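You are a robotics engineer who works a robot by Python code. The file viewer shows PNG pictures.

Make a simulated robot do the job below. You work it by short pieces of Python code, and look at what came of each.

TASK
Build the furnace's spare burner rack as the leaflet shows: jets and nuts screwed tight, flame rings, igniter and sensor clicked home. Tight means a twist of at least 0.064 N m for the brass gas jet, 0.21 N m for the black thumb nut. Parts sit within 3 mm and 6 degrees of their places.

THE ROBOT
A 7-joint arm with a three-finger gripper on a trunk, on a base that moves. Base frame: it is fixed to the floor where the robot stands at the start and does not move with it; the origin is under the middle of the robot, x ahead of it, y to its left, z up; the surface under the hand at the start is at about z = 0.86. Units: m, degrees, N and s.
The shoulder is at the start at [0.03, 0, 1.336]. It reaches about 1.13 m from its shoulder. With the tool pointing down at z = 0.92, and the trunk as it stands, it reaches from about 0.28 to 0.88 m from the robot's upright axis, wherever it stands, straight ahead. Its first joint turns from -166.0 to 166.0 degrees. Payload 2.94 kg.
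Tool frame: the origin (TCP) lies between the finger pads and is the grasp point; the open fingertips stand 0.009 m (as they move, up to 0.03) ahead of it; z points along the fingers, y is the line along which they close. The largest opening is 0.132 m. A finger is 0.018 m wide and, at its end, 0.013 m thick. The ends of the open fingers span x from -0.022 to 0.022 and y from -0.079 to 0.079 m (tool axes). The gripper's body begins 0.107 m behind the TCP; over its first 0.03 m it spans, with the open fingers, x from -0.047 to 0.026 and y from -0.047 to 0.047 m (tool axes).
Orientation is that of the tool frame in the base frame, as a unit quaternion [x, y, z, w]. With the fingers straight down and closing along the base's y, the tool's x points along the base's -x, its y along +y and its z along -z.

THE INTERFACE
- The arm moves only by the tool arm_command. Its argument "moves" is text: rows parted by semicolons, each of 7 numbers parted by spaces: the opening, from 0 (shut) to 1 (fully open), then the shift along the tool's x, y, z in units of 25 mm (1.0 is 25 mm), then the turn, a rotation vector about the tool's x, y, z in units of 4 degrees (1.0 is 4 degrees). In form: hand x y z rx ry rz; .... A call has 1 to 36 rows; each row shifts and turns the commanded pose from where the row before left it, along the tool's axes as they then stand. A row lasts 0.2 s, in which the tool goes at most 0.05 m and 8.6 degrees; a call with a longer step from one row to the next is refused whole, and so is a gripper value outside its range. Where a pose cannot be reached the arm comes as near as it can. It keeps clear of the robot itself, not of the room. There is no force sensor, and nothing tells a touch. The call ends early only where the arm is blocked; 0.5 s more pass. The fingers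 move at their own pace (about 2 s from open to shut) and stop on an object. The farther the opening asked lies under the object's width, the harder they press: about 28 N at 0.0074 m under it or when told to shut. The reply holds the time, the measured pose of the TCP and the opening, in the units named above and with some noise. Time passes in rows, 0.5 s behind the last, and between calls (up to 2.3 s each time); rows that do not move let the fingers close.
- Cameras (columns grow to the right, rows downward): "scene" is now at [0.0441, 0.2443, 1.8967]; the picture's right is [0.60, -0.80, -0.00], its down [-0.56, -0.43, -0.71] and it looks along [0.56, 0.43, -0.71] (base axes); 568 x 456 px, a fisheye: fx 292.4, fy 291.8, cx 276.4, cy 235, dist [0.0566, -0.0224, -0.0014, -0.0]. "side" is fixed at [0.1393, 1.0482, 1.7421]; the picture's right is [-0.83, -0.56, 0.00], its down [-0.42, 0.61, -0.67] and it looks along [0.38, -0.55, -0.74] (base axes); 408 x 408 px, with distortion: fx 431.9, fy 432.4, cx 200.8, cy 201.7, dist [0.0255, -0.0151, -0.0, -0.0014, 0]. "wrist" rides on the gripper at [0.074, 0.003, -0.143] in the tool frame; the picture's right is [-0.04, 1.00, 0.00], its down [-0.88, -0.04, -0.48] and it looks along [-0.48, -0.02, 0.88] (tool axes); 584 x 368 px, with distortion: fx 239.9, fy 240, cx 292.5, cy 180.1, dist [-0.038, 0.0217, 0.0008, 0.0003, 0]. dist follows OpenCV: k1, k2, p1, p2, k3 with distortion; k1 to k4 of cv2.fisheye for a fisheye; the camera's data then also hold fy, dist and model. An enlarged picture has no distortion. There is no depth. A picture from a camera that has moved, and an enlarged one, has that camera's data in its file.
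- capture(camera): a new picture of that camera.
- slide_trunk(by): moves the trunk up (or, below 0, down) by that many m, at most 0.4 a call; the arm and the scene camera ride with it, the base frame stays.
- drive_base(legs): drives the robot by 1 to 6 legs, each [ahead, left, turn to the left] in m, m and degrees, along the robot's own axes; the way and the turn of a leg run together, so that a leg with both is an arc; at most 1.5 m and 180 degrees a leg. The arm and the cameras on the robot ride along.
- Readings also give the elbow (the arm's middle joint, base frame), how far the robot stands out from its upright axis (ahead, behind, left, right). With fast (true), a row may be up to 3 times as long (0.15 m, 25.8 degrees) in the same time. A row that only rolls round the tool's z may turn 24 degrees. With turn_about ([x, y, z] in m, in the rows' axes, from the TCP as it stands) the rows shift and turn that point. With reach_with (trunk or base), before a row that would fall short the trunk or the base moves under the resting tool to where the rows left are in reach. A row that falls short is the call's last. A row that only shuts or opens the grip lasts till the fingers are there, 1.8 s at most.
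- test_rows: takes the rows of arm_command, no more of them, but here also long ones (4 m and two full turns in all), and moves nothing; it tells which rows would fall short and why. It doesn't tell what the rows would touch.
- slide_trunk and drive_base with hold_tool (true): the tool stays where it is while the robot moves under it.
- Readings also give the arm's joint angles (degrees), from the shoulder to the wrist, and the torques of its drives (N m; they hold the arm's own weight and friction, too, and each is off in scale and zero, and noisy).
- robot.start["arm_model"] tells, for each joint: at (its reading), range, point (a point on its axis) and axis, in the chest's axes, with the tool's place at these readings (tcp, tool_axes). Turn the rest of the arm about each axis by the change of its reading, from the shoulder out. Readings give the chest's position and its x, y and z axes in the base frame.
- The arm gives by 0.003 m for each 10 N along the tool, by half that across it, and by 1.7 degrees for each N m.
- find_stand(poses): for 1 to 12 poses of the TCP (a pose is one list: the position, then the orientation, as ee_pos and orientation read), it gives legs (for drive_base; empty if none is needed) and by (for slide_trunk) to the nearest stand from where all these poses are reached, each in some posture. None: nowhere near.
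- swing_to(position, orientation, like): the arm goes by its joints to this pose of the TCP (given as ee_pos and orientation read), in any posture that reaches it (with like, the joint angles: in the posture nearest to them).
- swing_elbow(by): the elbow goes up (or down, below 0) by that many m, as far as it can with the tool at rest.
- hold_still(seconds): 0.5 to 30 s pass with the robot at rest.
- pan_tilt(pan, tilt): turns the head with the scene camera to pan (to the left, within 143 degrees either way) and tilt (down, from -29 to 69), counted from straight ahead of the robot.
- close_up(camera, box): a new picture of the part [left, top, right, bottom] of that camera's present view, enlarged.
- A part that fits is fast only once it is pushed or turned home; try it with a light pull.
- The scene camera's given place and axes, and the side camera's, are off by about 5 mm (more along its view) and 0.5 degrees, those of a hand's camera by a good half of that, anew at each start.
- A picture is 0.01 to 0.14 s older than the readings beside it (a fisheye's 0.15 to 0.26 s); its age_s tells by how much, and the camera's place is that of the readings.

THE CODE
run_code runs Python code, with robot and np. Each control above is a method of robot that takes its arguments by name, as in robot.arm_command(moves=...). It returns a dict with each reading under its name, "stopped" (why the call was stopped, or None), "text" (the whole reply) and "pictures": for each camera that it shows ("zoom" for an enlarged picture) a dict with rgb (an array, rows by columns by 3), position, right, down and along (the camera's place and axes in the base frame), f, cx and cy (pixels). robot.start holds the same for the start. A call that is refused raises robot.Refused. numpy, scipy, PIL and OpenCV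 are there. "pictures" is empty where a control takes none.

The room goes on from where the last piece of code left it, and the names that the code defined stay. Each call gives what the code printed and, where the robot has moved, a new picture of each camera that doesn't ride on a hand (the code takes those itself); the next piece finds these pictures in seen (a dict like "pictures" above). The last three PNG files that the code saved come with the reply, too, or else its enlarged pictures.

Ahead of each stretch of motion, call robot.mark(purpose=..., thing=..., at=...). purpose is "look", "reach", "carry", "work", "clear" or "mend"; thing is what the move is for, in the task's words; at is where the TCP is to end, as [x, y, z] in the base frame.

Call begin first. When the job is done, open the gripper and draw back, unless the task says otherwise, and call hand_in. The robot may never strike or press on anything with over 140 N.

Request:
begin()

```text
The code runs in /workdir/runs/start0.
time: 0.0
ee_pos: [0.4775, 0.1322, 1.1611]
orientation: [0.0, 1.0, -0.001, -0.001]
width: 0.1319
joint angles: [-16.2, 4.7, 26.6, 109.9, 0.0, 38.6, 16.2]
joint torques: [-0.57, -26.89, -14.86, -12.4, -0.04, -0.3, 0.07]
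elbow: [0.193, 0.0495, 1.7291]
trunk travel left (down, up): [-0.4, 0.14]
robot x, y, heading: [-0.0026, -0.0011, -0.0]
stands out: [0.539, 0.27, 0.32, 0.27]
chest position: [0.0062, 0.0034, 1.3356]
chest axes: [[1.0, 0.0, -0.0037], [0.0, 1.0, -0.0019], [0.0037, 0.0019, 1.0]]
head pan, tilt: [37.1, 44.7]
at 0 s; pictures: scene, side
```

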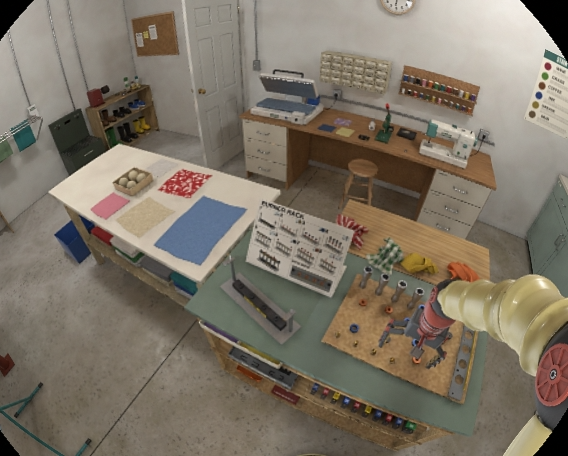

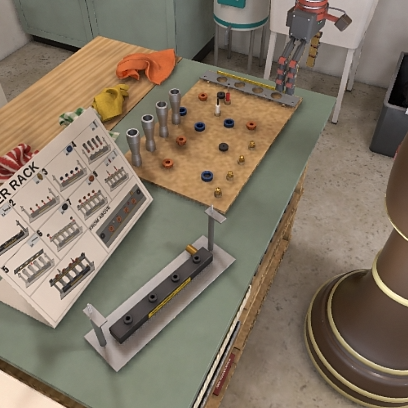

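```python
print(robot.start.keys())
print(robot.start['arm_model'])
print(robot.start['text'])
r=robot.close_up(camera='scene', box=[240,195,360,300])
print(r['text'])
from PIL import Image
import os
def sv(r,name,cam='zoom',scale=1):
    im=Image.fromarray(r['pictures'][cam]['rgb'])
    if scale!=1: im=im.resize((int(im.width*scale),int(im.height*scale)),Image.LANCZOS)
    im.save(name); return im.size
print(sv(r,'leaf.png'))
print({k:v for k,v in r['pictures']['zoom'].items() if k!='rgb'})
```

```text
dict_keys(['stopped', 'text', 'time', 'ee_pos', 'orientation', 'width', 'joint angles', 'joint torques', 'elbow', 'trunk travel left (down, up)', 'robot x, y, heading', 'stands out', 'chest position', 'chest axes', 'head pan, tilt', 'pictures', 'arm_model'])
{'at': [-16.24, 4.66, 26.65, 109.93, 0.01, 38.6, 16.23], 'range': [[-164.0, 164.0], [-84.0, 118.0], [-26.0, 95.0], [2.0, 147.0], [-164.0, 164.0], [-115.0, 115.0], [-172.0, 172.0]], 'point': [[0.0257, -0.0022, -0.1768], [0.0251, -0.0026, 0.0012], [0.0417, 0.0021, 0.2241], [0.1867, 0.0442, 0.3942], [0.2975, 0.0765, 0.3176], [0.467, 0.1261, 0.0995], [0.4675, 0.1263, 0.0295]], 'axis': [[0.0037, 0.0019, -1.0], [-0.2797, 0.9601, 0.0008], [-0.2797, 0.9601, 0.0008], [-0.2797, 0.9601, 0.0008], [0.6039, 0.1766, -0.7772], [-0.2796, 0.9601, 0.0009], [0.0063, 0.0028, -1.0]], 'slides': [False, False, False, False, False, False, False], 'tcp': [0.4687, 0.1268, -0.1685], 'tool_axes': [[-1.0, 0.0, -0.0063], [0.0, 1.0, 0.0028], [0.0063, 0.0028, -1.0]]}
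time: 0.0
ee_pos: [0.4775, 0.1322, 1.1611]
orientation: [0.0, 1.0, -0.001, -0.001]
width: 0.1319
joint angles: [-16.2, 4.7, 26.6, 109.9, 0.0, 38.6, 16.2]
joint torques: [-0.57, -26.89, -14.86, -12.4, -0.04, -0.3, 0.07]
elbow: [0.193, 0.0495, 1.7291]
trunk travel left (down, up): [-0.4, 0.14]
robot x, y, heading: [-0.0026, -0.0011, -0.0]
stands out: [0.539, 0.27, 0.32, 0.27]
chest position: [0.0062, 0.0034, 1.3356]
chest axes: [[1.0, 0.0, -0.0037], [0.0, 1.0, -0.0019], [0.0037, 0.0019, 1.0]]
head pan, tilt: [37.1, 44.7]
4.59 times; it has an f, cx and cy of its own
(568, 568)
{'position': array([0.0441, 0.2443, 1.8967]), 'right': array([ 6.028e-01, -7.979e-01, -7.000e-04]), 'down': array([-0.5639, -0.4254, -0.7079]), 'along': array([ 0.5645,  0.4271, -0.7063]), 'f': 1341.1, 'cx': 170.0, 'cy': 223.3, 'age_s': 0.199}
at 0 s; pictures: leaf.png
```

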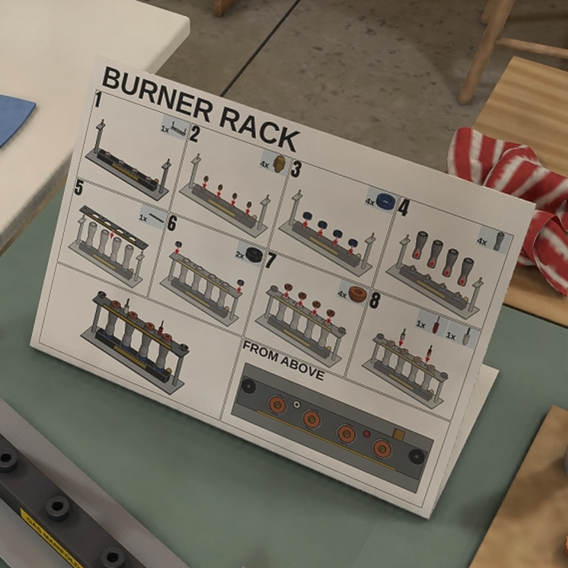

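```python
def cu(cam,box,name,scale=1):
    r=robot.close_up(camera=cam, box=box)
    sv(r,name,scale=scale)
    return r['pictures']['zoom']
a=cu('scene',[255,207,305,257],'a.png',1.6)
b=cu('scene',[297,218,357,278],'b.png',1.6)
c=cu('scene',[287,250,347,300],'c.png',1.6)
print(a['f'],b['f'],c['f'])
```

```text
2118.9 2118.9 2118.9
at 0 s; pictures: a.png, b.png, c.png
```

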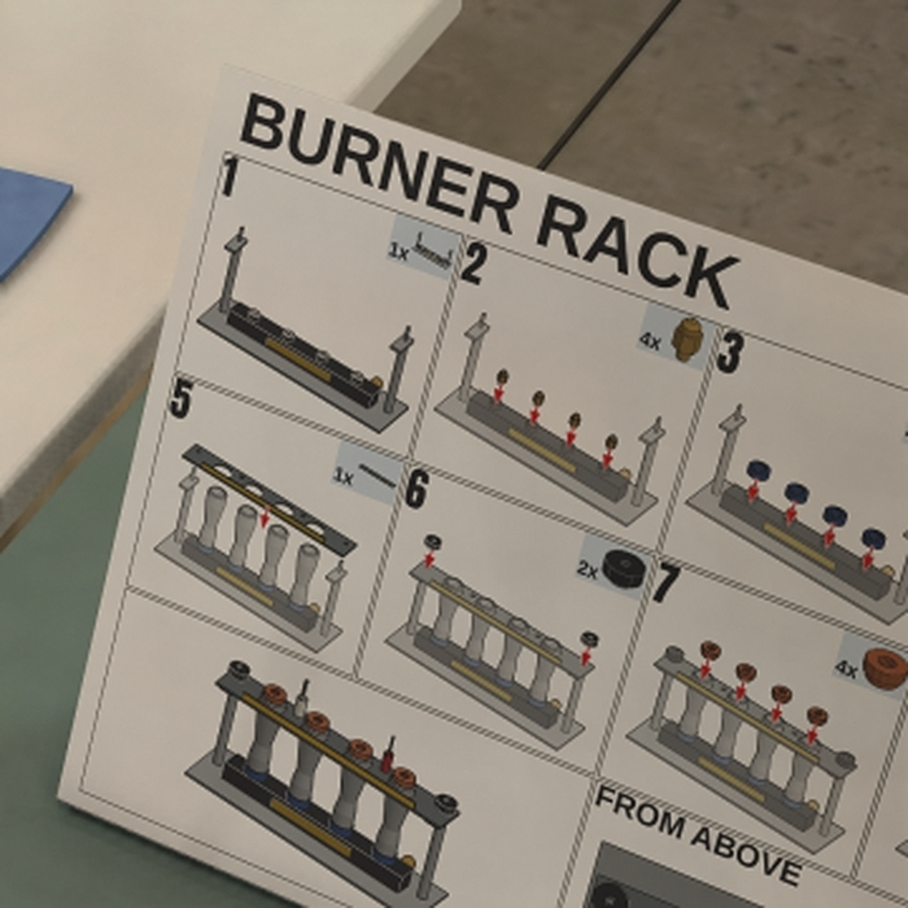

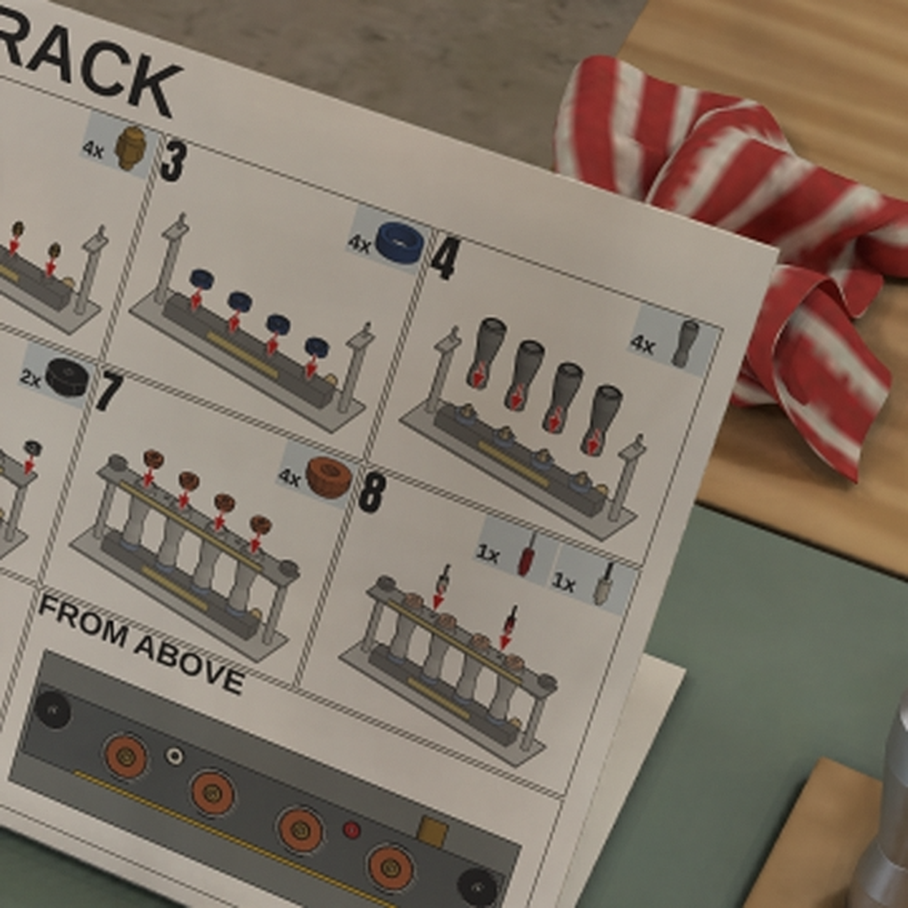

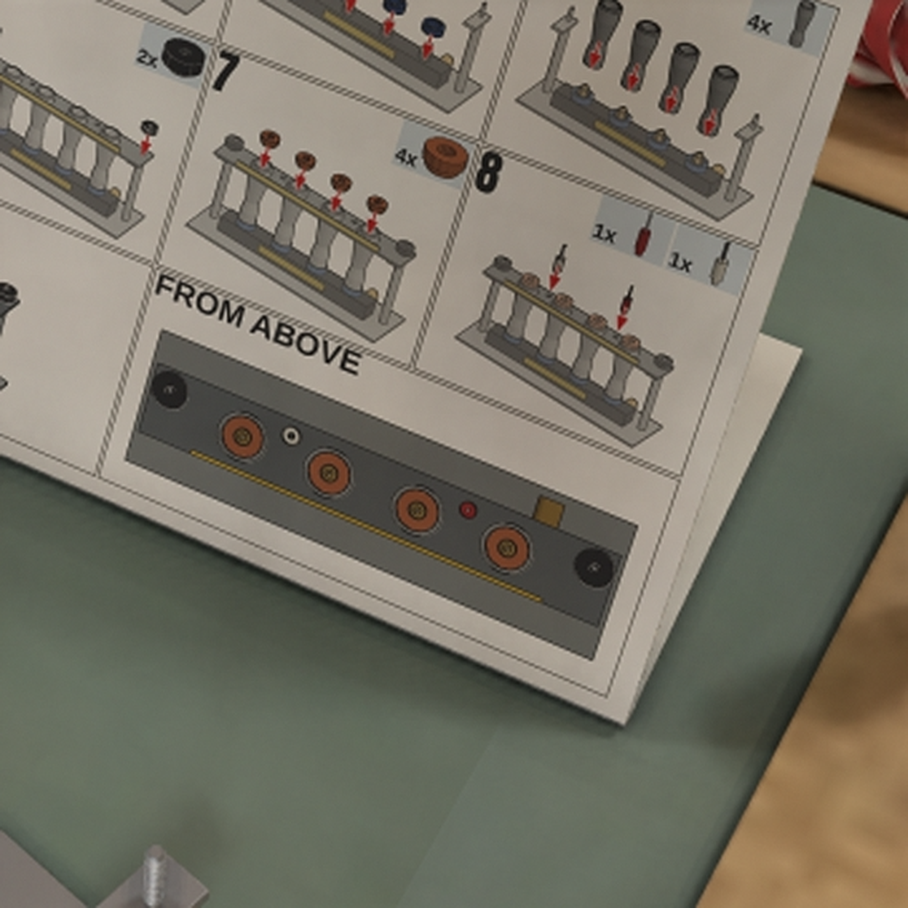

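```python
a=cu('scene',[212,250,310,348],'a.png',1.6)
b=cu('scene',[320,255,480,415],'b.png',1.6)
c=cu('side',[115,55,310,225],'c.png',2.2)
```

```text
at 0 s; pictures: a.png, b.png, c.png
```

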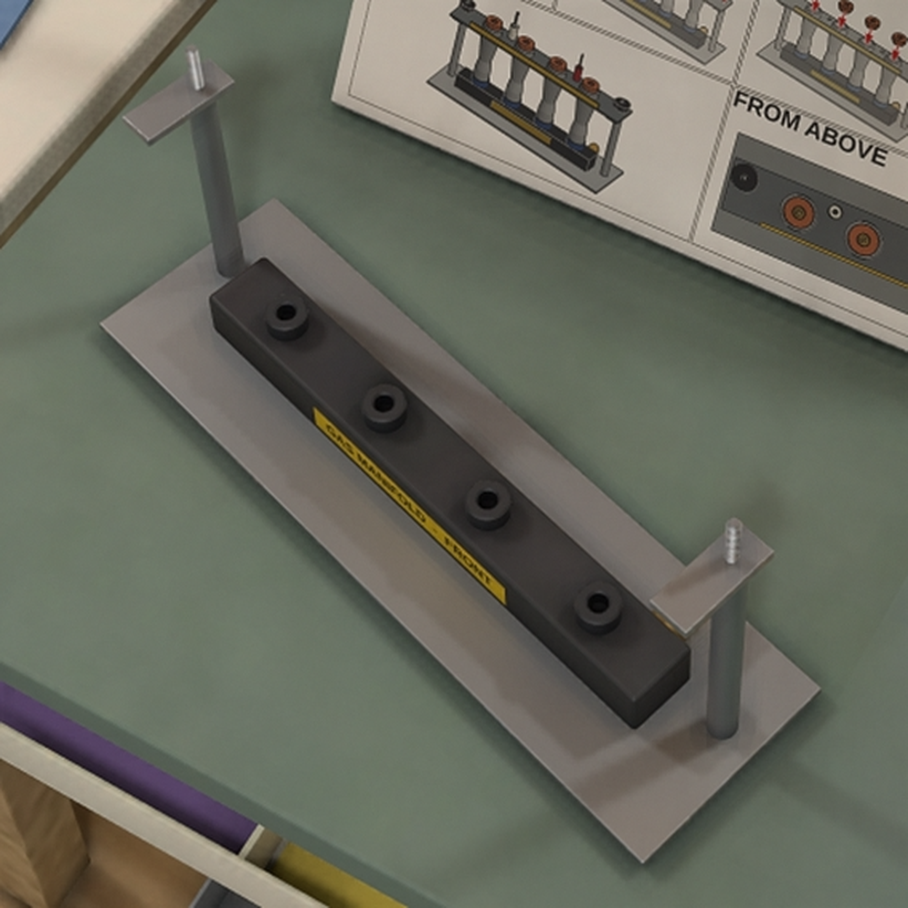

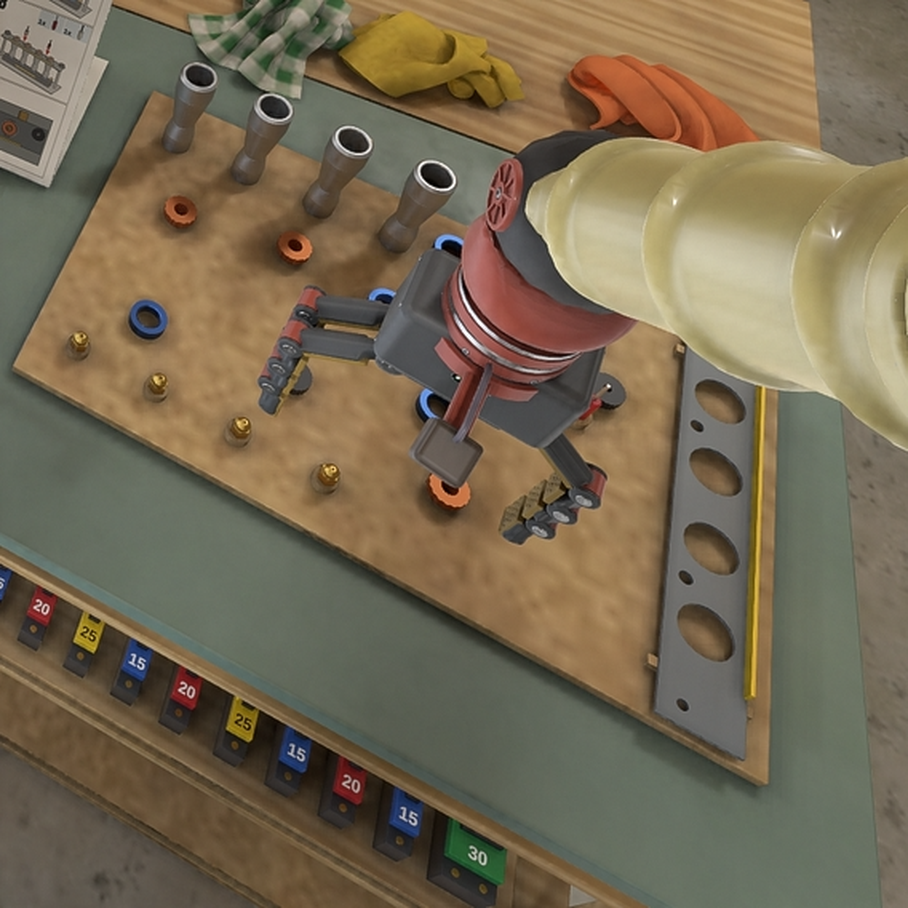

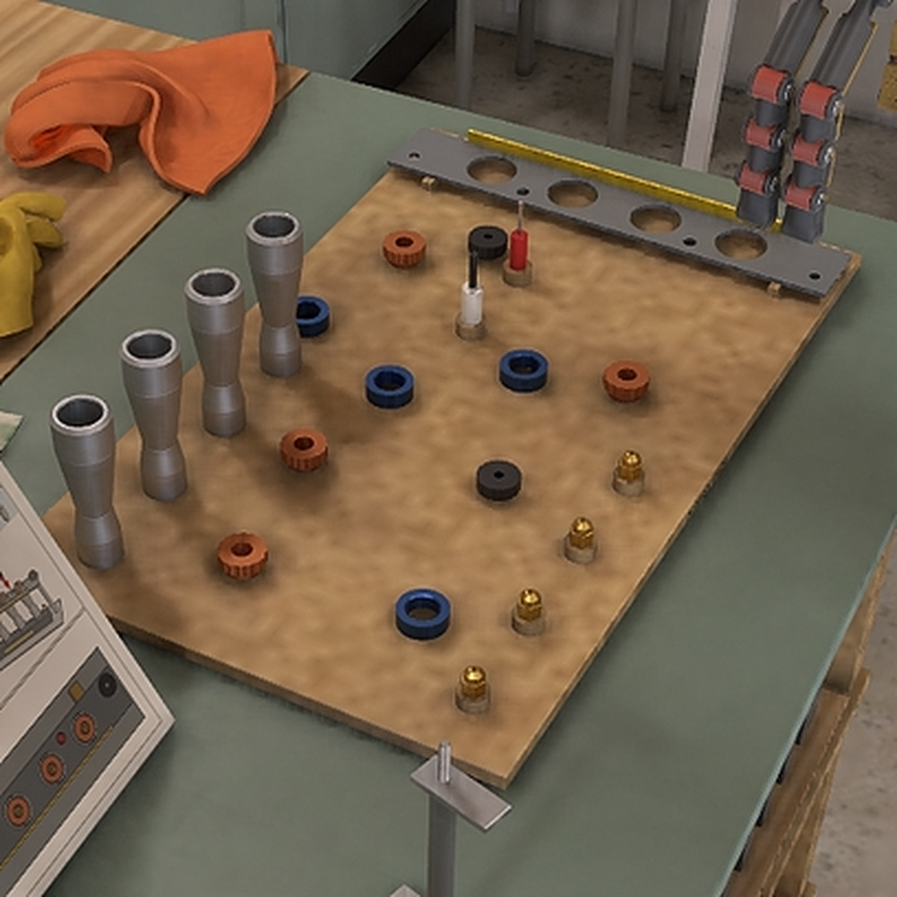

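```python
r=robot.capture(camera='wrist'); sv(r,'w.png','wrist',2)
W0=r['pictures']['wrist']
print({k:v for k,v in W0.items() if k!='rgb'})
c=cu('side',[70,195,250,375],'c.png',2.2)
b=cu('side',[190,130,270,210],'b.png',2.2)
```

```text
{'position': array([0.4052, 0.1339, 1.303 ]), 'right': array([ 0.0441,  0.9991, -0.0014]), 'down': array([ 0.8787, -0.038 ,  0.4758]), 'along': array([ 0.4753, -0.0222, -0.8795]), 'f': 239.9, 'cx': 292.5, 'cy': 180.1, 'fy': 240.0, 'dist': array([-0.038 ,  0.0217,  0.0008,  0.0003,  0.    ]), 'model': 'radial', 'age_s': 0.02}
at 0 s; pictures: w.png, c.png, b.png
```

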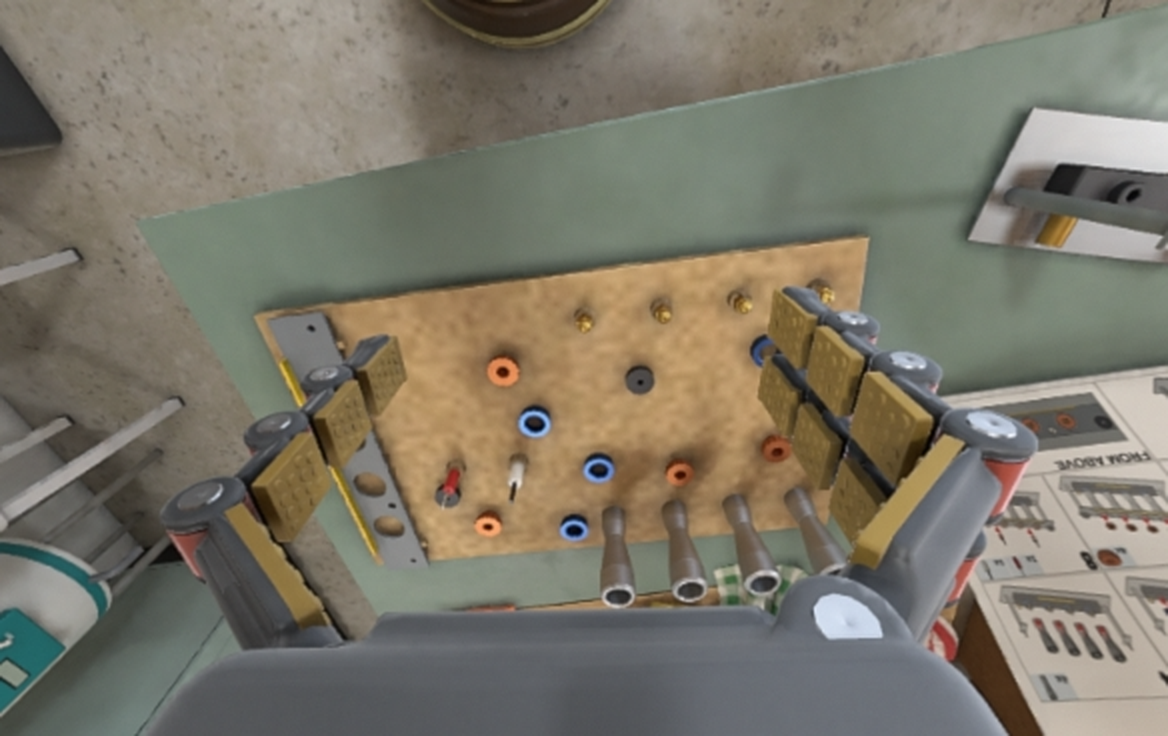

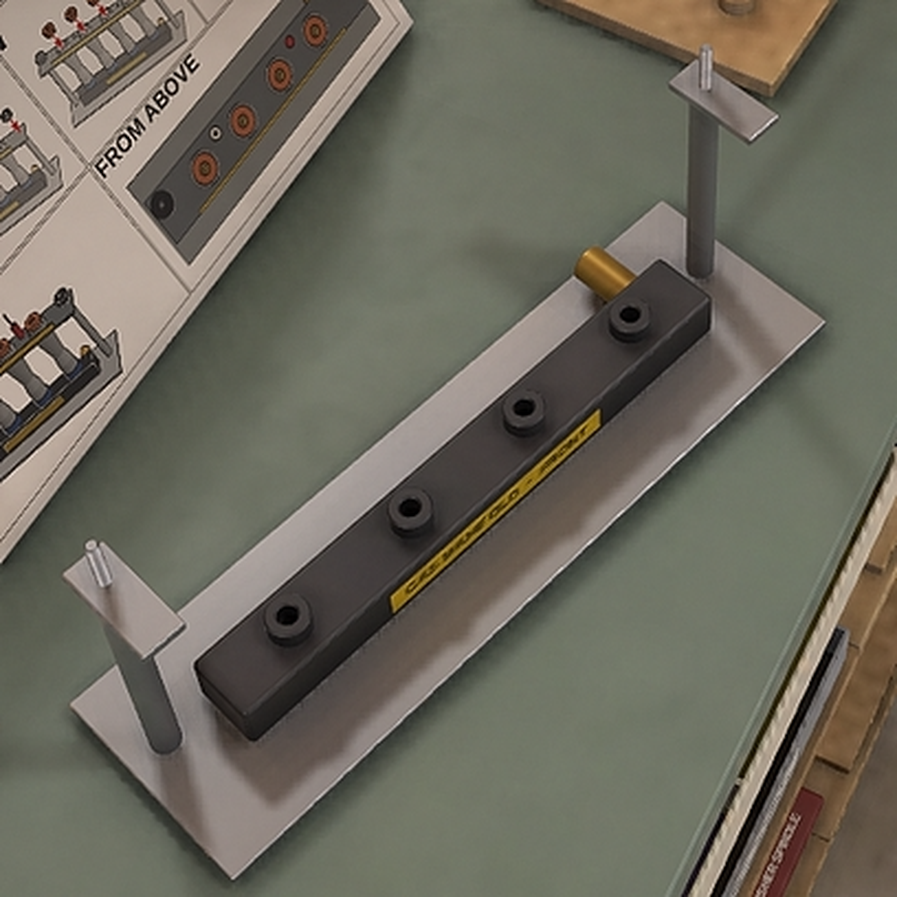

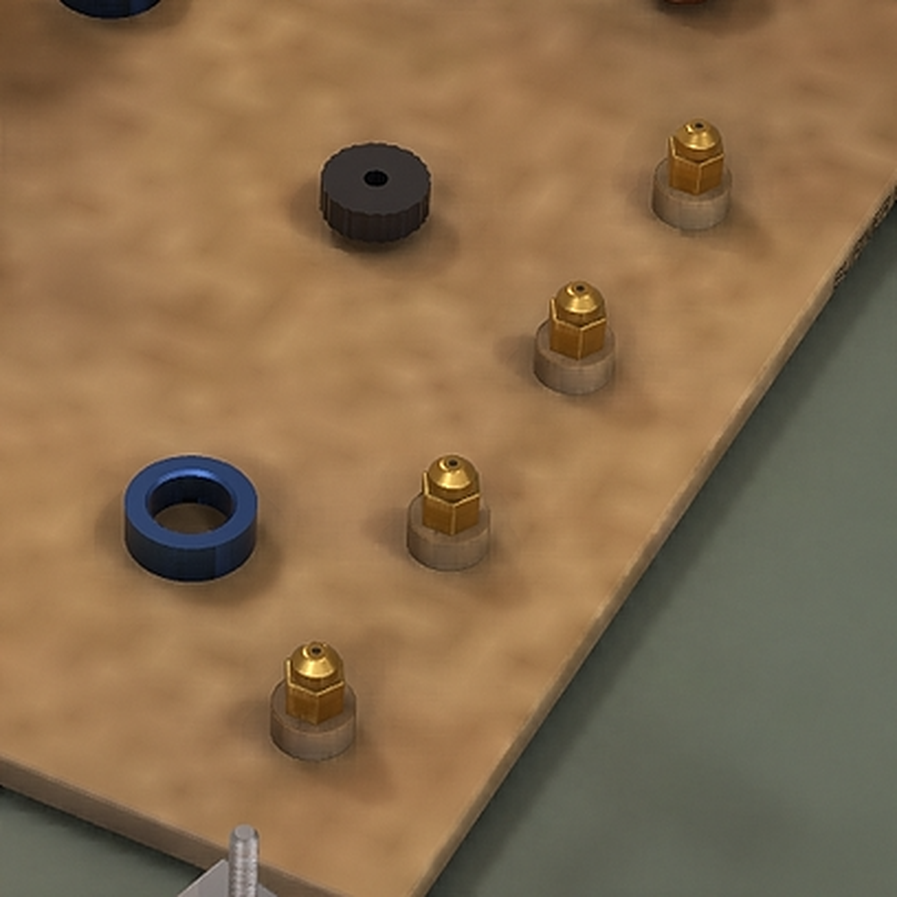

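```python
import cv2, pickle
from scipy.spatial.transform import Rotation as Rot
from scipy.optimize import least_squares
np.set_printoptions(precision=4,suppress=True,linewidth=150)
def camR(p):
    R=np.array([p['right'],p['down'],p['along']],float).T
    U,S,Vt=np.linalg.svd(R); return U@Vt
def ray(p,uv,scale=1):
    u=(uv[0]+0.5)/scale-0.5; v=(uv[1]+0.5)/scale-0.5
    if 'dist' in p and p.get('model')=='radial':
        K=np.array([[p['f'],0,p['cx']],[0,p['fy'],p['cy']],[0,0,1]])
        x=cv2.undistortPoints(np.array([[[u,v]]],float),K,np.array(p['dist']))[0,0]
    elif 'dist' in p:
        K=np.array([[p['f'],0,p['cx']],[0,p['fy'],p['cy']],[0,0,1]])
        x=cv2.fisheye.undistortPoints(np.array([[[u,v]]],float),K,np.array(p['dist'])[:4])[0,0]
    else:
        x=np.array([(u-p['cx'])/p['f'],(v-p['cy'])/p['f']])
    d=camR(p)@np.array([x[0],x[1],1]); return np.array(p['position'],float),d/np.linalg.norm(d)
def proj(p,X,scale=1):
    X=np.atleast_2d(X); c=(X-p['position'])@camR(p)
    if 'dist' in p and p.get('model')=='radial':
        K=np.array([[p['f'],0,p['cx']],[0,p['fy'],p['cy']],[0,0,1]])
        uv=cv2.projectPoints(c,np.zeros(3),np.zeros(3),K,np.array(p['dist']))[0][:,0]
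    elif 'dist' in p:
        K=np.array([[p['f'],0,p['cx']],[0,p['fy'],p['cy']],[0,0,1]])
        uv=cv2.fisheye.projectPoints(c[None],np.zeros(3),np.zeros(3),K,np.array(p['dist'])[:4])[0][0]
    else:
        uv=np.c_[c[:,0]/c[:,2]*p['f']+p['cx'],c[:,1]/c[:,2]*p['f']+p['cy']]
    return (uv+0.5)*scale-0.5
def tri(rays):
    A=np.zeros((3,3));b=np.zeros(3)
    for o,d in rays:
        M=np.eye(3)-np.outer(d,d);A+=M;b+=M@o
    X=np.linalg.solve(A,b)
    return X,[round(float(np.linalg.norm(np.cross(X-o,d)))*1000,1) for o,d in rays]
def onz(r,z):
    o,d=r; return o+d*(z-o[2])/d[2]
SC1=robot.close_up(camera='scene',box=[212,250,310,348])['pictures']['zoom']
SD1=robot.close_up(camera='side',box=[70,195,250,375])['pictures']['zoom']
SC2=robot.close_up(camera='scene',box=[320,255,480,415])['pictures']['zoom']
SD2=robot.close_up(camera='side',box=[115,55,310,225])['pictures']['zoom']
for n,a,b in [('h1',(286,313),(288,615)),('h2',(385,403),(410,508)),('h3',(488,500),(524,408)),('h4',(598,602),(630,314)),('s1',(193,49),(92,545)),('s2',(734,524),(706,48)),
  ('c1',(101,325),(234,877)),('c2',(275,199),(70,706)),('c3',(820,688),(663,202)),('c4',(643,861),(825,321)),
  ('t1a',(123,117),(143,656)),('t1b',(149,142),(185,625)),('t2a',(651,600),(750,140)),('t2b',(686,632),(778,116))]:
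    print(n,*tri([ray(SC1,a,1.6),ray(SD1,b,2.2)]))
for n,a,b,w in [('j1',(80,338),(474,671),(826,297)),('j2',(158,380),(531,594),(743,306)),('j3',(240,424),(583,521),(662,316)),('j4',(329,471),(631,455),(583,325)),
  ('t1',(198,76),(80,411),None),('t2',(273,107),(151,347),(762,582)),('t3',(353,141),(214,284),(689,590)),('t4',(436,176),(273,227),(619,596)),
  ('b1',(148,316),(423,606),None),('o1',(181,209),(243,549),(778,450)),('o2',(295,246),(304,444),(680,474)),('o3',(451,490),(626,375),(502,372)),
  ('cornerA',(13,368),(507,779),(868,238)),('cornerB',(767,783),(860,254),(255,314)),('ph',(683,704),(815,275),(311,328))]:
    rs=[ray(SC2,a,1.6),ray(SD2,b,2.2)]
    print(n,*tri(rs), *(tri(rs+[ray(W0,w,2)]) if w else ()))
```

```text
h1 [0.5093 0.782  0.9052] [2.5, 2.5]
h2 [0.4996 0.713  0.9043] [3.0, 3.0]
h3 [0.4889 0.6439 0.9041] [2.9, 2.9]
h4 [0.4784 0.5749 0.9046] [3.0, 3.0]
s1 [0.5304 0.842  1.0333] [2.5, 2.5]
s2 [0.4806 0.5108 1.031 ] [2.7, 2.7]
c1 [0.4679 0.8698 0.8676] [2.2, 2.2]
c2 [0.5759 0.8543 0.8665] [2.9, 2.9]
c3 [0.5204 0.4861 0.8653] [3.6, 3.6]
c4 [0.4131 0.5024 0.8654] [3.0, 3.0]
t1a [0.4966 0.8569 1.008 ] [2.0, 2.0]
t1b [0.4937 0.8385 1.006 ] [2.5, 2.5]
t2a [0.4472 0.5256 1.0049] [2.9, 2.9]
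t2b [0.4444 0.507  1.005 ] [2.9, 2.9]
j1 [0.5629 0.3502 0.8954] [2.9, 2.9] [0.567  0.348  0.8913] [3.0, 4.9, 4.0]
j2 [0.5696 0.2758 0.8956] [3.1, 3.1] [0.5734 0.2729 0.8914] [3.4, 4.7, 3.6]
j3 [0.5765 0.2018 0.8967] [2.7, 2.7] [0.58   0.1986 0.8929] [3.3, 4.2, 3.5]
j4 [0.5851 0.1259 0.8945] [3.1, 3.1] [0.587  0.1241 0.8928] [2.7, 4.0, 2.1]
t1 [0.8305 0.3772 0.9877] [4.0, 4.0]
t2 [0.8378 0.3025 0.9867] [5.5, 5.5] [0.8429 0.2986 0.9818] [6.5, 6.0, 3.6]
t3 [0.8474 0.2262 0.9848] [5.1, 5.1] [0.8506 0.2233 0.9822] [5.3, 5.7, 2.9]
t4 [0.8564 0.1508 0.983 ] [5.3, 5.3] [0.8576 0.1496 0.9823] [5.1, 5.7, 1.4]
b1 [0.6263 0.3107 0.8831] [3.8, 3.8]
o1 [0.7482 0.3347 0.8868] [4.9, 4.9] [0.7509 0.333  0.8845] [4.5, 5.8, 2.3]
o2 [0.7789 0.2273 0.8844] [4.9, 4.9] [0.7809 0.2259 0.8834] [4.2, 5.9, 2.5]
o3 [0.6397 0.036  0.8793] [3.8, 3.8] [0.6401 0.0372 0.8807] [2.9, 4.9, 2.5]
cornerA [0.5143 0.389  0.8668] [3.1, 3.1] [0.5186 0.388  0.8644] [1.3, 6.2, 6.0]
cornerB [ 0.577  -0.2129  0.8629] [4.6, 4.6] [ 0.5765 -0.211   0.8626] [5.5, 4.0, 3.2]
ph [ 0.5862 -0.149   0.8776] [5.1, 5.1] [ 0.5863 -0.1475  0.8777] [5.2, 5.3, 2.4]
at 0 s; pictures: 013_zoom.png, 014_zoom.png, 015_zoom.png
```

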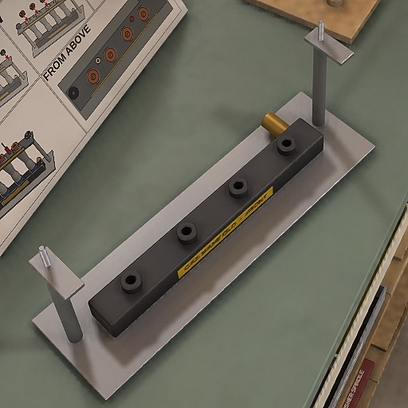

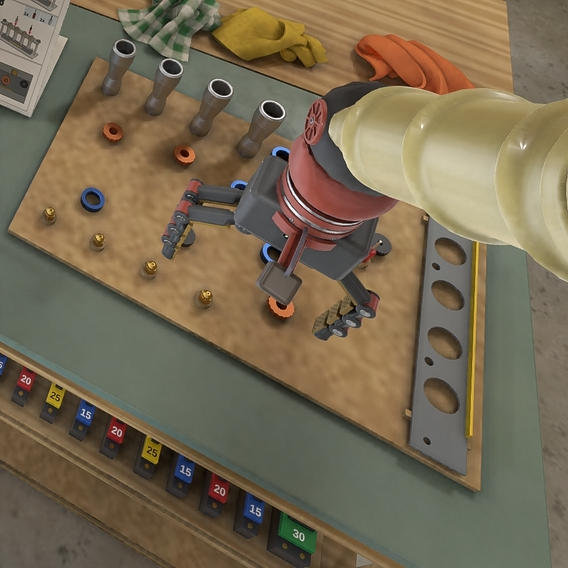

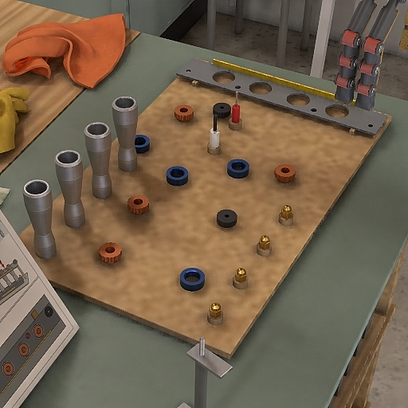

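```python
rs=[robot.capture(camera='wrist') for i in range(12)]
print(rs[0].keys()); print(rs[0]['text'])
P=np.array([r['pictures']['wrist']['position'] for r in rs]); print(P.mean(0),P.std(0))
A=np.array([r['pictures']['wrist']['along'] for r in rs]); print(A.mean(0),A.std(0))
S0=robot.start['pictures']['scene']; D0=robot.start['pictures']['side']
print({k:v for k,v in S0.items() if k!='rgb'})
for uv in [(186,310),(475,434),(330,385)]: print(onz(ray(S0,uv),0.855))
for uv in [(138,218),(600,127),(1160,9)]: print(onz(ray(W0,uv,2),0.855))
q=[0,1,0,0]
poses=[[0.53,0.842,1.10]+q,[0.509,0.782,0.93]+q,[0.48,0.51,1.10]+q,[0.857,0.15,0.97]+q,[0.857,0.15,1.12]+q,[0.83,0.377,1.12]+q,[0.74,-0.14,0.90]+q,[0.84,0.0,0.9]+q,[0.565,0.35,0.91]+q]
print(robot.find_stand(poses=poses))
```

```text
dict_keys(['stopped', 'text', 'taken', 'pictures'])
taken
[0.4052 0.1339 1.303 ] [0. 0. 0.]
[ 0.4753 -0.0222 -0.8795] [0. 0. 0.]
{'position': array([0.0441, 0.2443, 1.8967]), 'right': array([ 0.6028, -0.7979, -0.0007]), 'down': array([-0.5639, -0.4254, -0.7079]), 'along': array([ 0.5645,  0.4271, -0.7063]), 'f': 292.4, 'cx': 276.4, 'cy': 235.0, 'fy': 291.8, 'dist': array([ 0.0566, -0.0224, -0.0014, -0.    ]), 'model': 'fisheye', 'age_s': 0.199}
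[0.2966 0.9076 0.855 ]
[ 0.4952 -0.3125  0.855 ]
[0.3916 0.2708 0.855 ]
[ 0.4783 -0.2864  0.855 ]
[0.4233 0.1447 0.855 ]
[0.3641 0.5688 0.855 ]
{'stopped': None, 'text': 'legs: [[0.075, 0.225, 0.0]]\nby: 0.0', 'legs': [[0.075, 0.225, 0.0]], 'by': 0.0, 'pictures': {}}
at 0 s; pictures: scene, side
```

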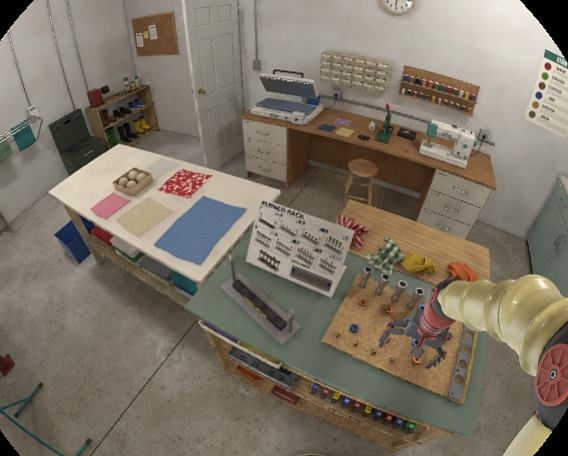

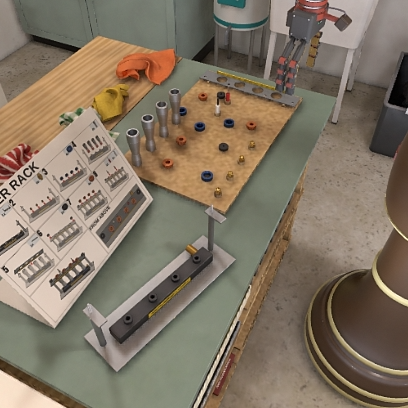

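```python
G1=cu('scene',[372,295,457,380],'a.png',1.7)
G2=cu('side',[262,0,362,100],'b.png',2.3)
G3=cu('wrist',[360,120,540,300],'c.png',1.6)
print(G3['rgb'].shape,G3['f'])
```

```text
(372, 584, 3) 488.8
at 0 s; pictures: a.png, b.png, c.png
```

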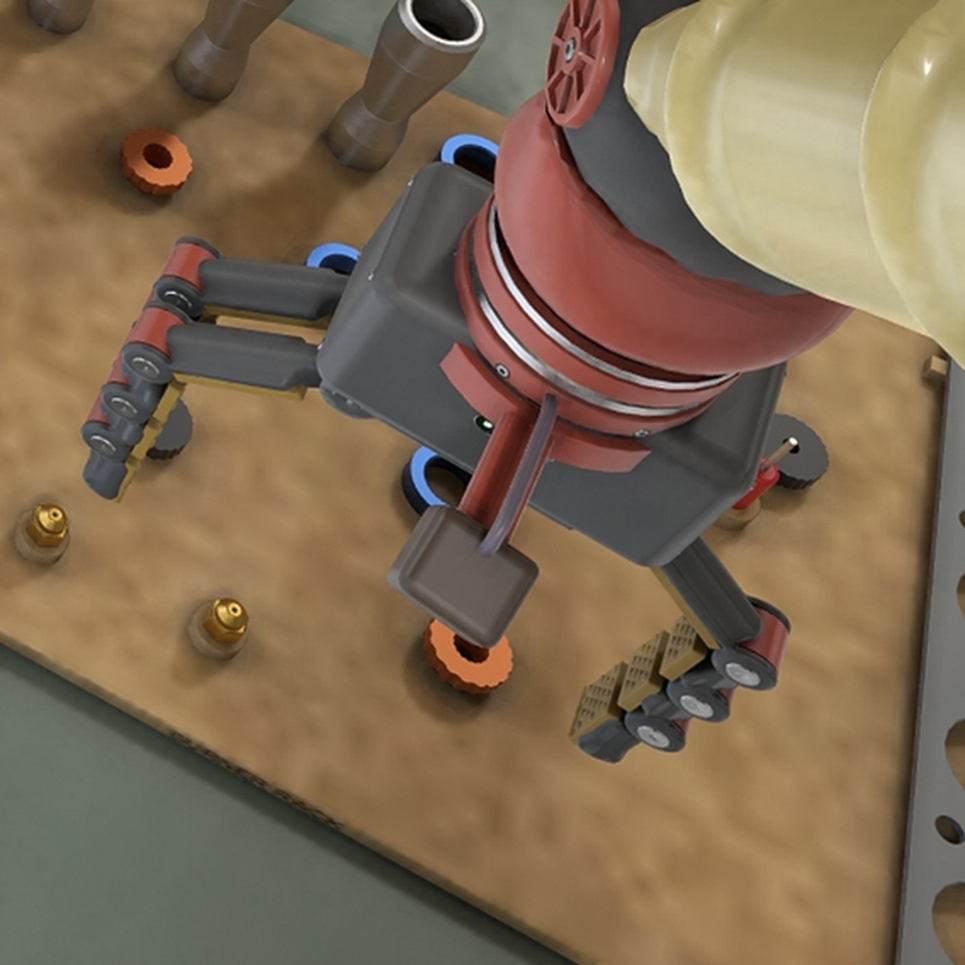

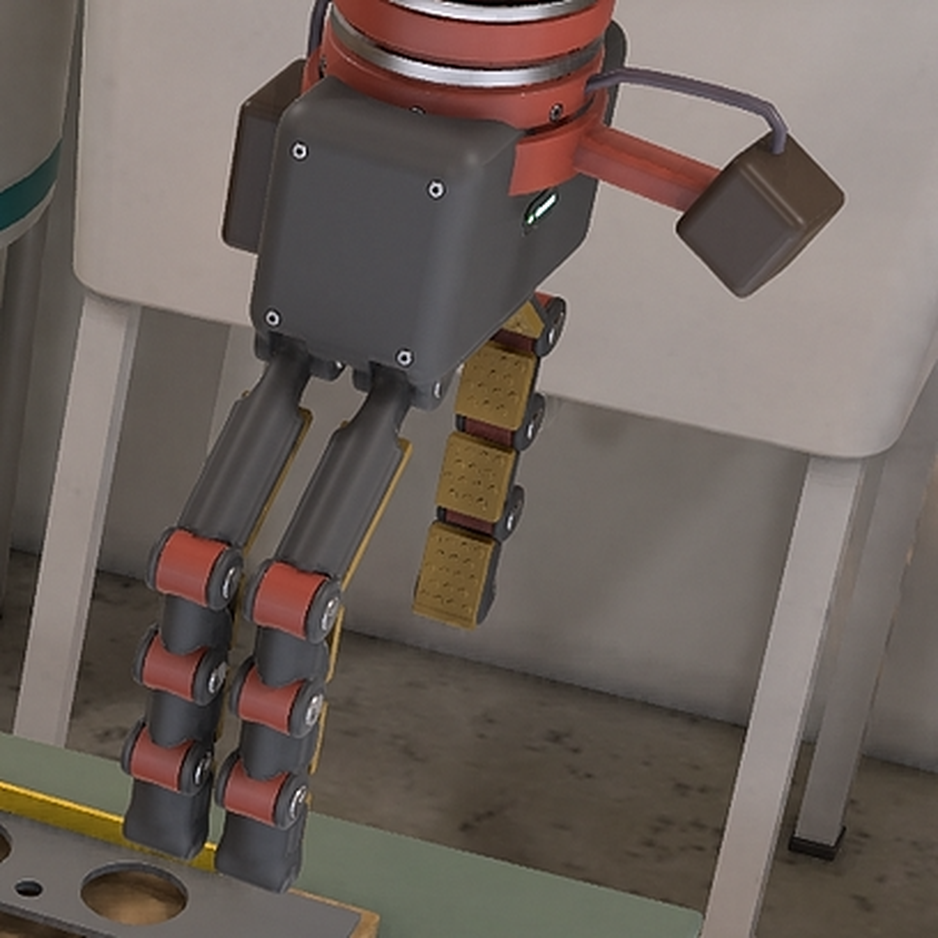

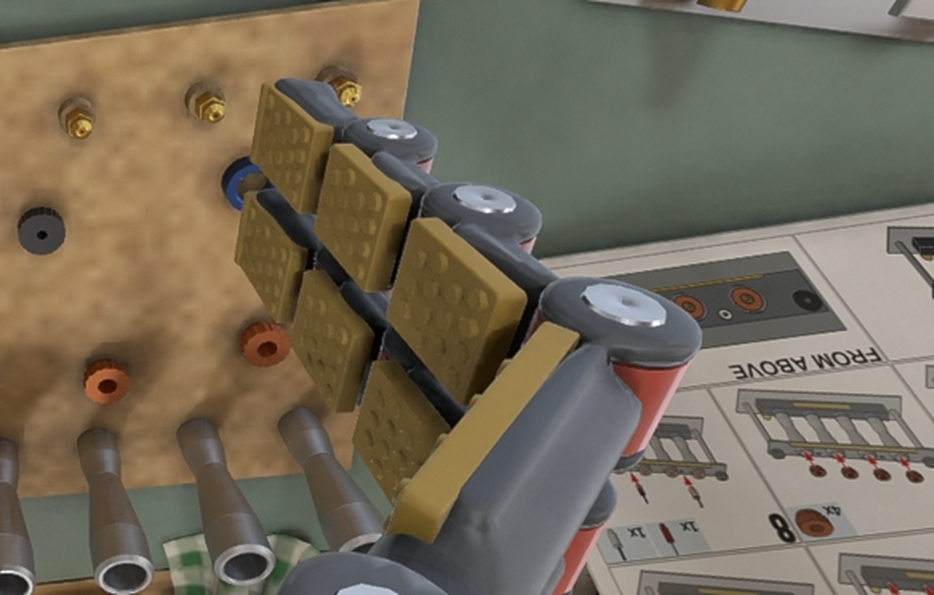

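```python
st=robot.start
R0=Rot.from_quat(st['orientation']).as_matrix(); p0=np.array(st['ee_pos'])
print(st['orientation'],st['ee_pos'])
print('cam in tool',R0.T@(W0['position']-p0), R0.T@camR(W0))
def intool(p,uv,scale,axis,val,Rt=R0,pt=None):
    o,d=ray(p,uv,scale)
    o=Rt.T@(o-(p0 if pt is None else pt)); d=Rt.T@d
    return o+d*(val-o[axis])/d[axis]
for n,uv,x in [('J3',(853,319),.0245),('J2',(908,360),.0245),('J1',(993,424),.0245),('J0',(848,617),.027),('T3',(323,374),.0115),('T2',(272,423),.0115),('T1',(201,495),.0115)]:
    print(n,intool(W0,uv,2,0,x))
for n,uv,x in [('padtipA',(264,83),.022),('padtipB',(250,158),.004),('pad2tipA',(246,191),-.004),('pad2tipB',(234,258),-.022),('padbaseA',(318,122),.022),('J3',(391,129),.0245),('J2',(484,198),.0245),('J1',(624,303),.0245)]:
    print(n,intool(G3,uv,1.6,0,x))
for n,a,b in [('J1',(146,366),(331,605)),('J2',(123,402),(312,711)),('J3',(102,440),(297,806)),('T1',(744,673),(556,323)),('T2',(698,703),(533,425)),('T3',(654,736),(513,514)),('J0',(342,400),(437,390))]:
    X,e=tri([ray(G1,a,1.7),ray(G2,b,2.3)]); print(n,R0.T@(X-p0),e)
```

```text
[0.0, 1.0, -0.001, -0.001] [0.4775, 0.1322, 1.1611]
cam in tool [ 0.0726  0.0014 -0.1418] [[-0.044  -0.8778 -0.4771]
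 [ 0.999  -0.039  -0.0204]
 [-0.0007 -0.4775  0.8786]]
J3 [ 0.0245  0.0632 -0.0375]
J2 [ 0.0245  0.0642 -0.0581]
J1 [ 0.0245  0.065  -0.0798]
J0 [ 0.027   0.0253 -0.1128]
T3 [ 0.0115 -0.072  -0.0309]
T2 [ 0.0115 -0.0731 -0.0532]
T1 [ 0.0115 -0.0734 -0.076 ]
padtipA [ 0.022   0.0548 -0.0097]
padtipB [ 0.004   0.0569 -0.0031]
pad2tipA [-0.004   0.0576 -0.0019]
pad2tipB [-0.022   0.0584  0.001 ]
padbaseA [ 0.022   0.0569 -0.0277]
J3 [ 0.0245  0.0633 -0.0369]
J2 [ 0.0245  0.0641 -0.0581]
J1 [ 0.0245  0.0649 -0.0796]
J1 [ 0.0215  0.0777 -0.0728] [3.2, 3.2]
J2 [ 0.0206  0.0777 -0.045 ] [4.2, 4.2]
J3 [ 0.0206  0.0771 -0.0184] [4.5, 4.5]
T1 [ 0.0071 -0.0844 -0.0708] [3.6, 3.6]
T2 [ 0.0063 -0.084  -0.043 ] [4.4, 4.4]
T3 [ 0.0067 -0.0834 -0.0172] [3.8, 3.8]
J0 [ 0.0204  0.0321 -0.1071] [3.8, 3.8]
at 0 s; pictures: none, as the robot has not moved
```

```python
F1=cu('wrist',[365,135,455,225],'a.png',2)
F2=cu('wrist',[140,155,220,235],'b.png',2)
print(F1['f'],F2['f'],F1['rgb'].shape)
```

```text
979.7 1101.8 (372, 584, 3)
at 0 s; pictures: a.png, b.png
```

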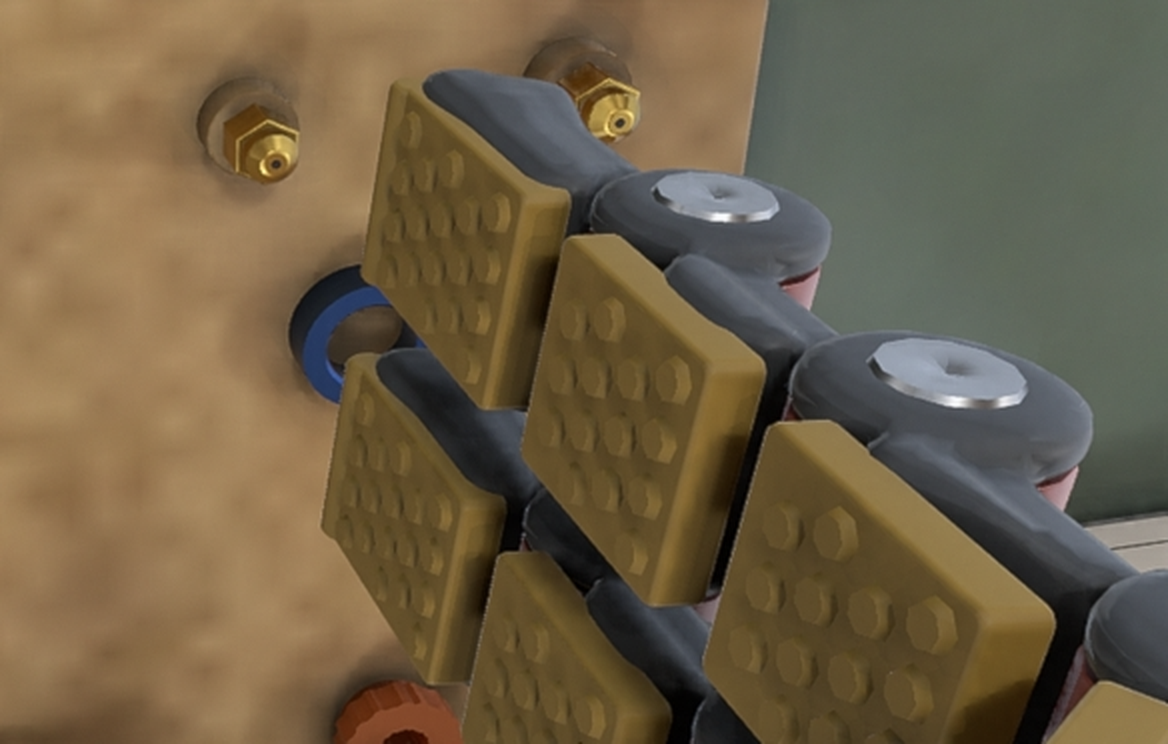

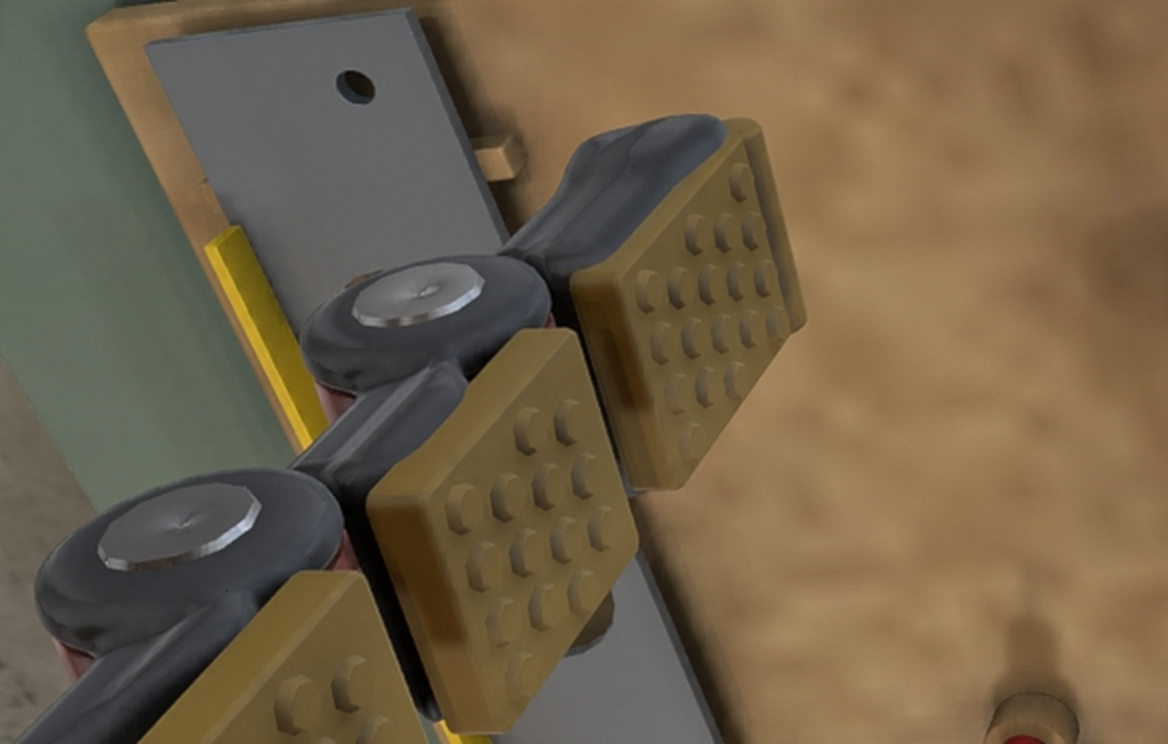

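```python
def camray(p,uv,scale):
    o,d=ray(p,uv,scale); return camR(p).T@d
obsF=[(camray(F1,(394,83),2),(.022,.066,.009)),(camray(F1,(361,277),2),(.004,.066,.009)),(camray(F1,(347,360),2),(-.004,.066,.009)),(camray(F1,(321,527),2),(-.022,.066,.009)),
      (camray(F2,(760,124),2),(.009,-.066,.009)),(camray(F2,(806,322),2),(-.009,-.066,.009))]
Rc0=R0.T@camR(W0); tc0=R0.T@(W0['position']-p0)
def res(x,pr=0.3):
    Rc=Rc0@Rot.from_rotvec(x[3:6]).as_matrix(); t=x[:3]
    out=[]
    for d,X in obsF:
        c=Rc.T@(np.array(X)-t); out+=list((c[:2]/c[2]-d[:2]/d[2])/0.002)
    return np.r_[out,x[3:6]/np.radians(pr)]
for pr in (0.3,3):
    s=least_squares(res,np.r_[tc0,0,0,0],args=(pr,)); print(s.x[:3],np.degrees(s.x[3:]),s.fun)
```

```text
[ 0.0804  0.0042 -0.1446] [-0.0553  0.0676 -0.3734] [-0.3787 -0.5949  0.0068  0.0875  0.263  -0.3796 -0.0563  0.4382 -0.3669  0.0601  0.5824  0.4647 -0.1842  0.2252 -1.2447]
[ 0.0811  0.0027 -0.1443] [-0.2895  0.5119 -0.4176] [-0.0072 -0.1879  0.0699  0.2568  0.2002 -0.3165 -0.3805  0.2634 -0.3575 -0.2149  0.4766  0.2315 -0.0965  0.1706 -0.1392]
at 0 s; pictures: none, as the robot has not moved
```

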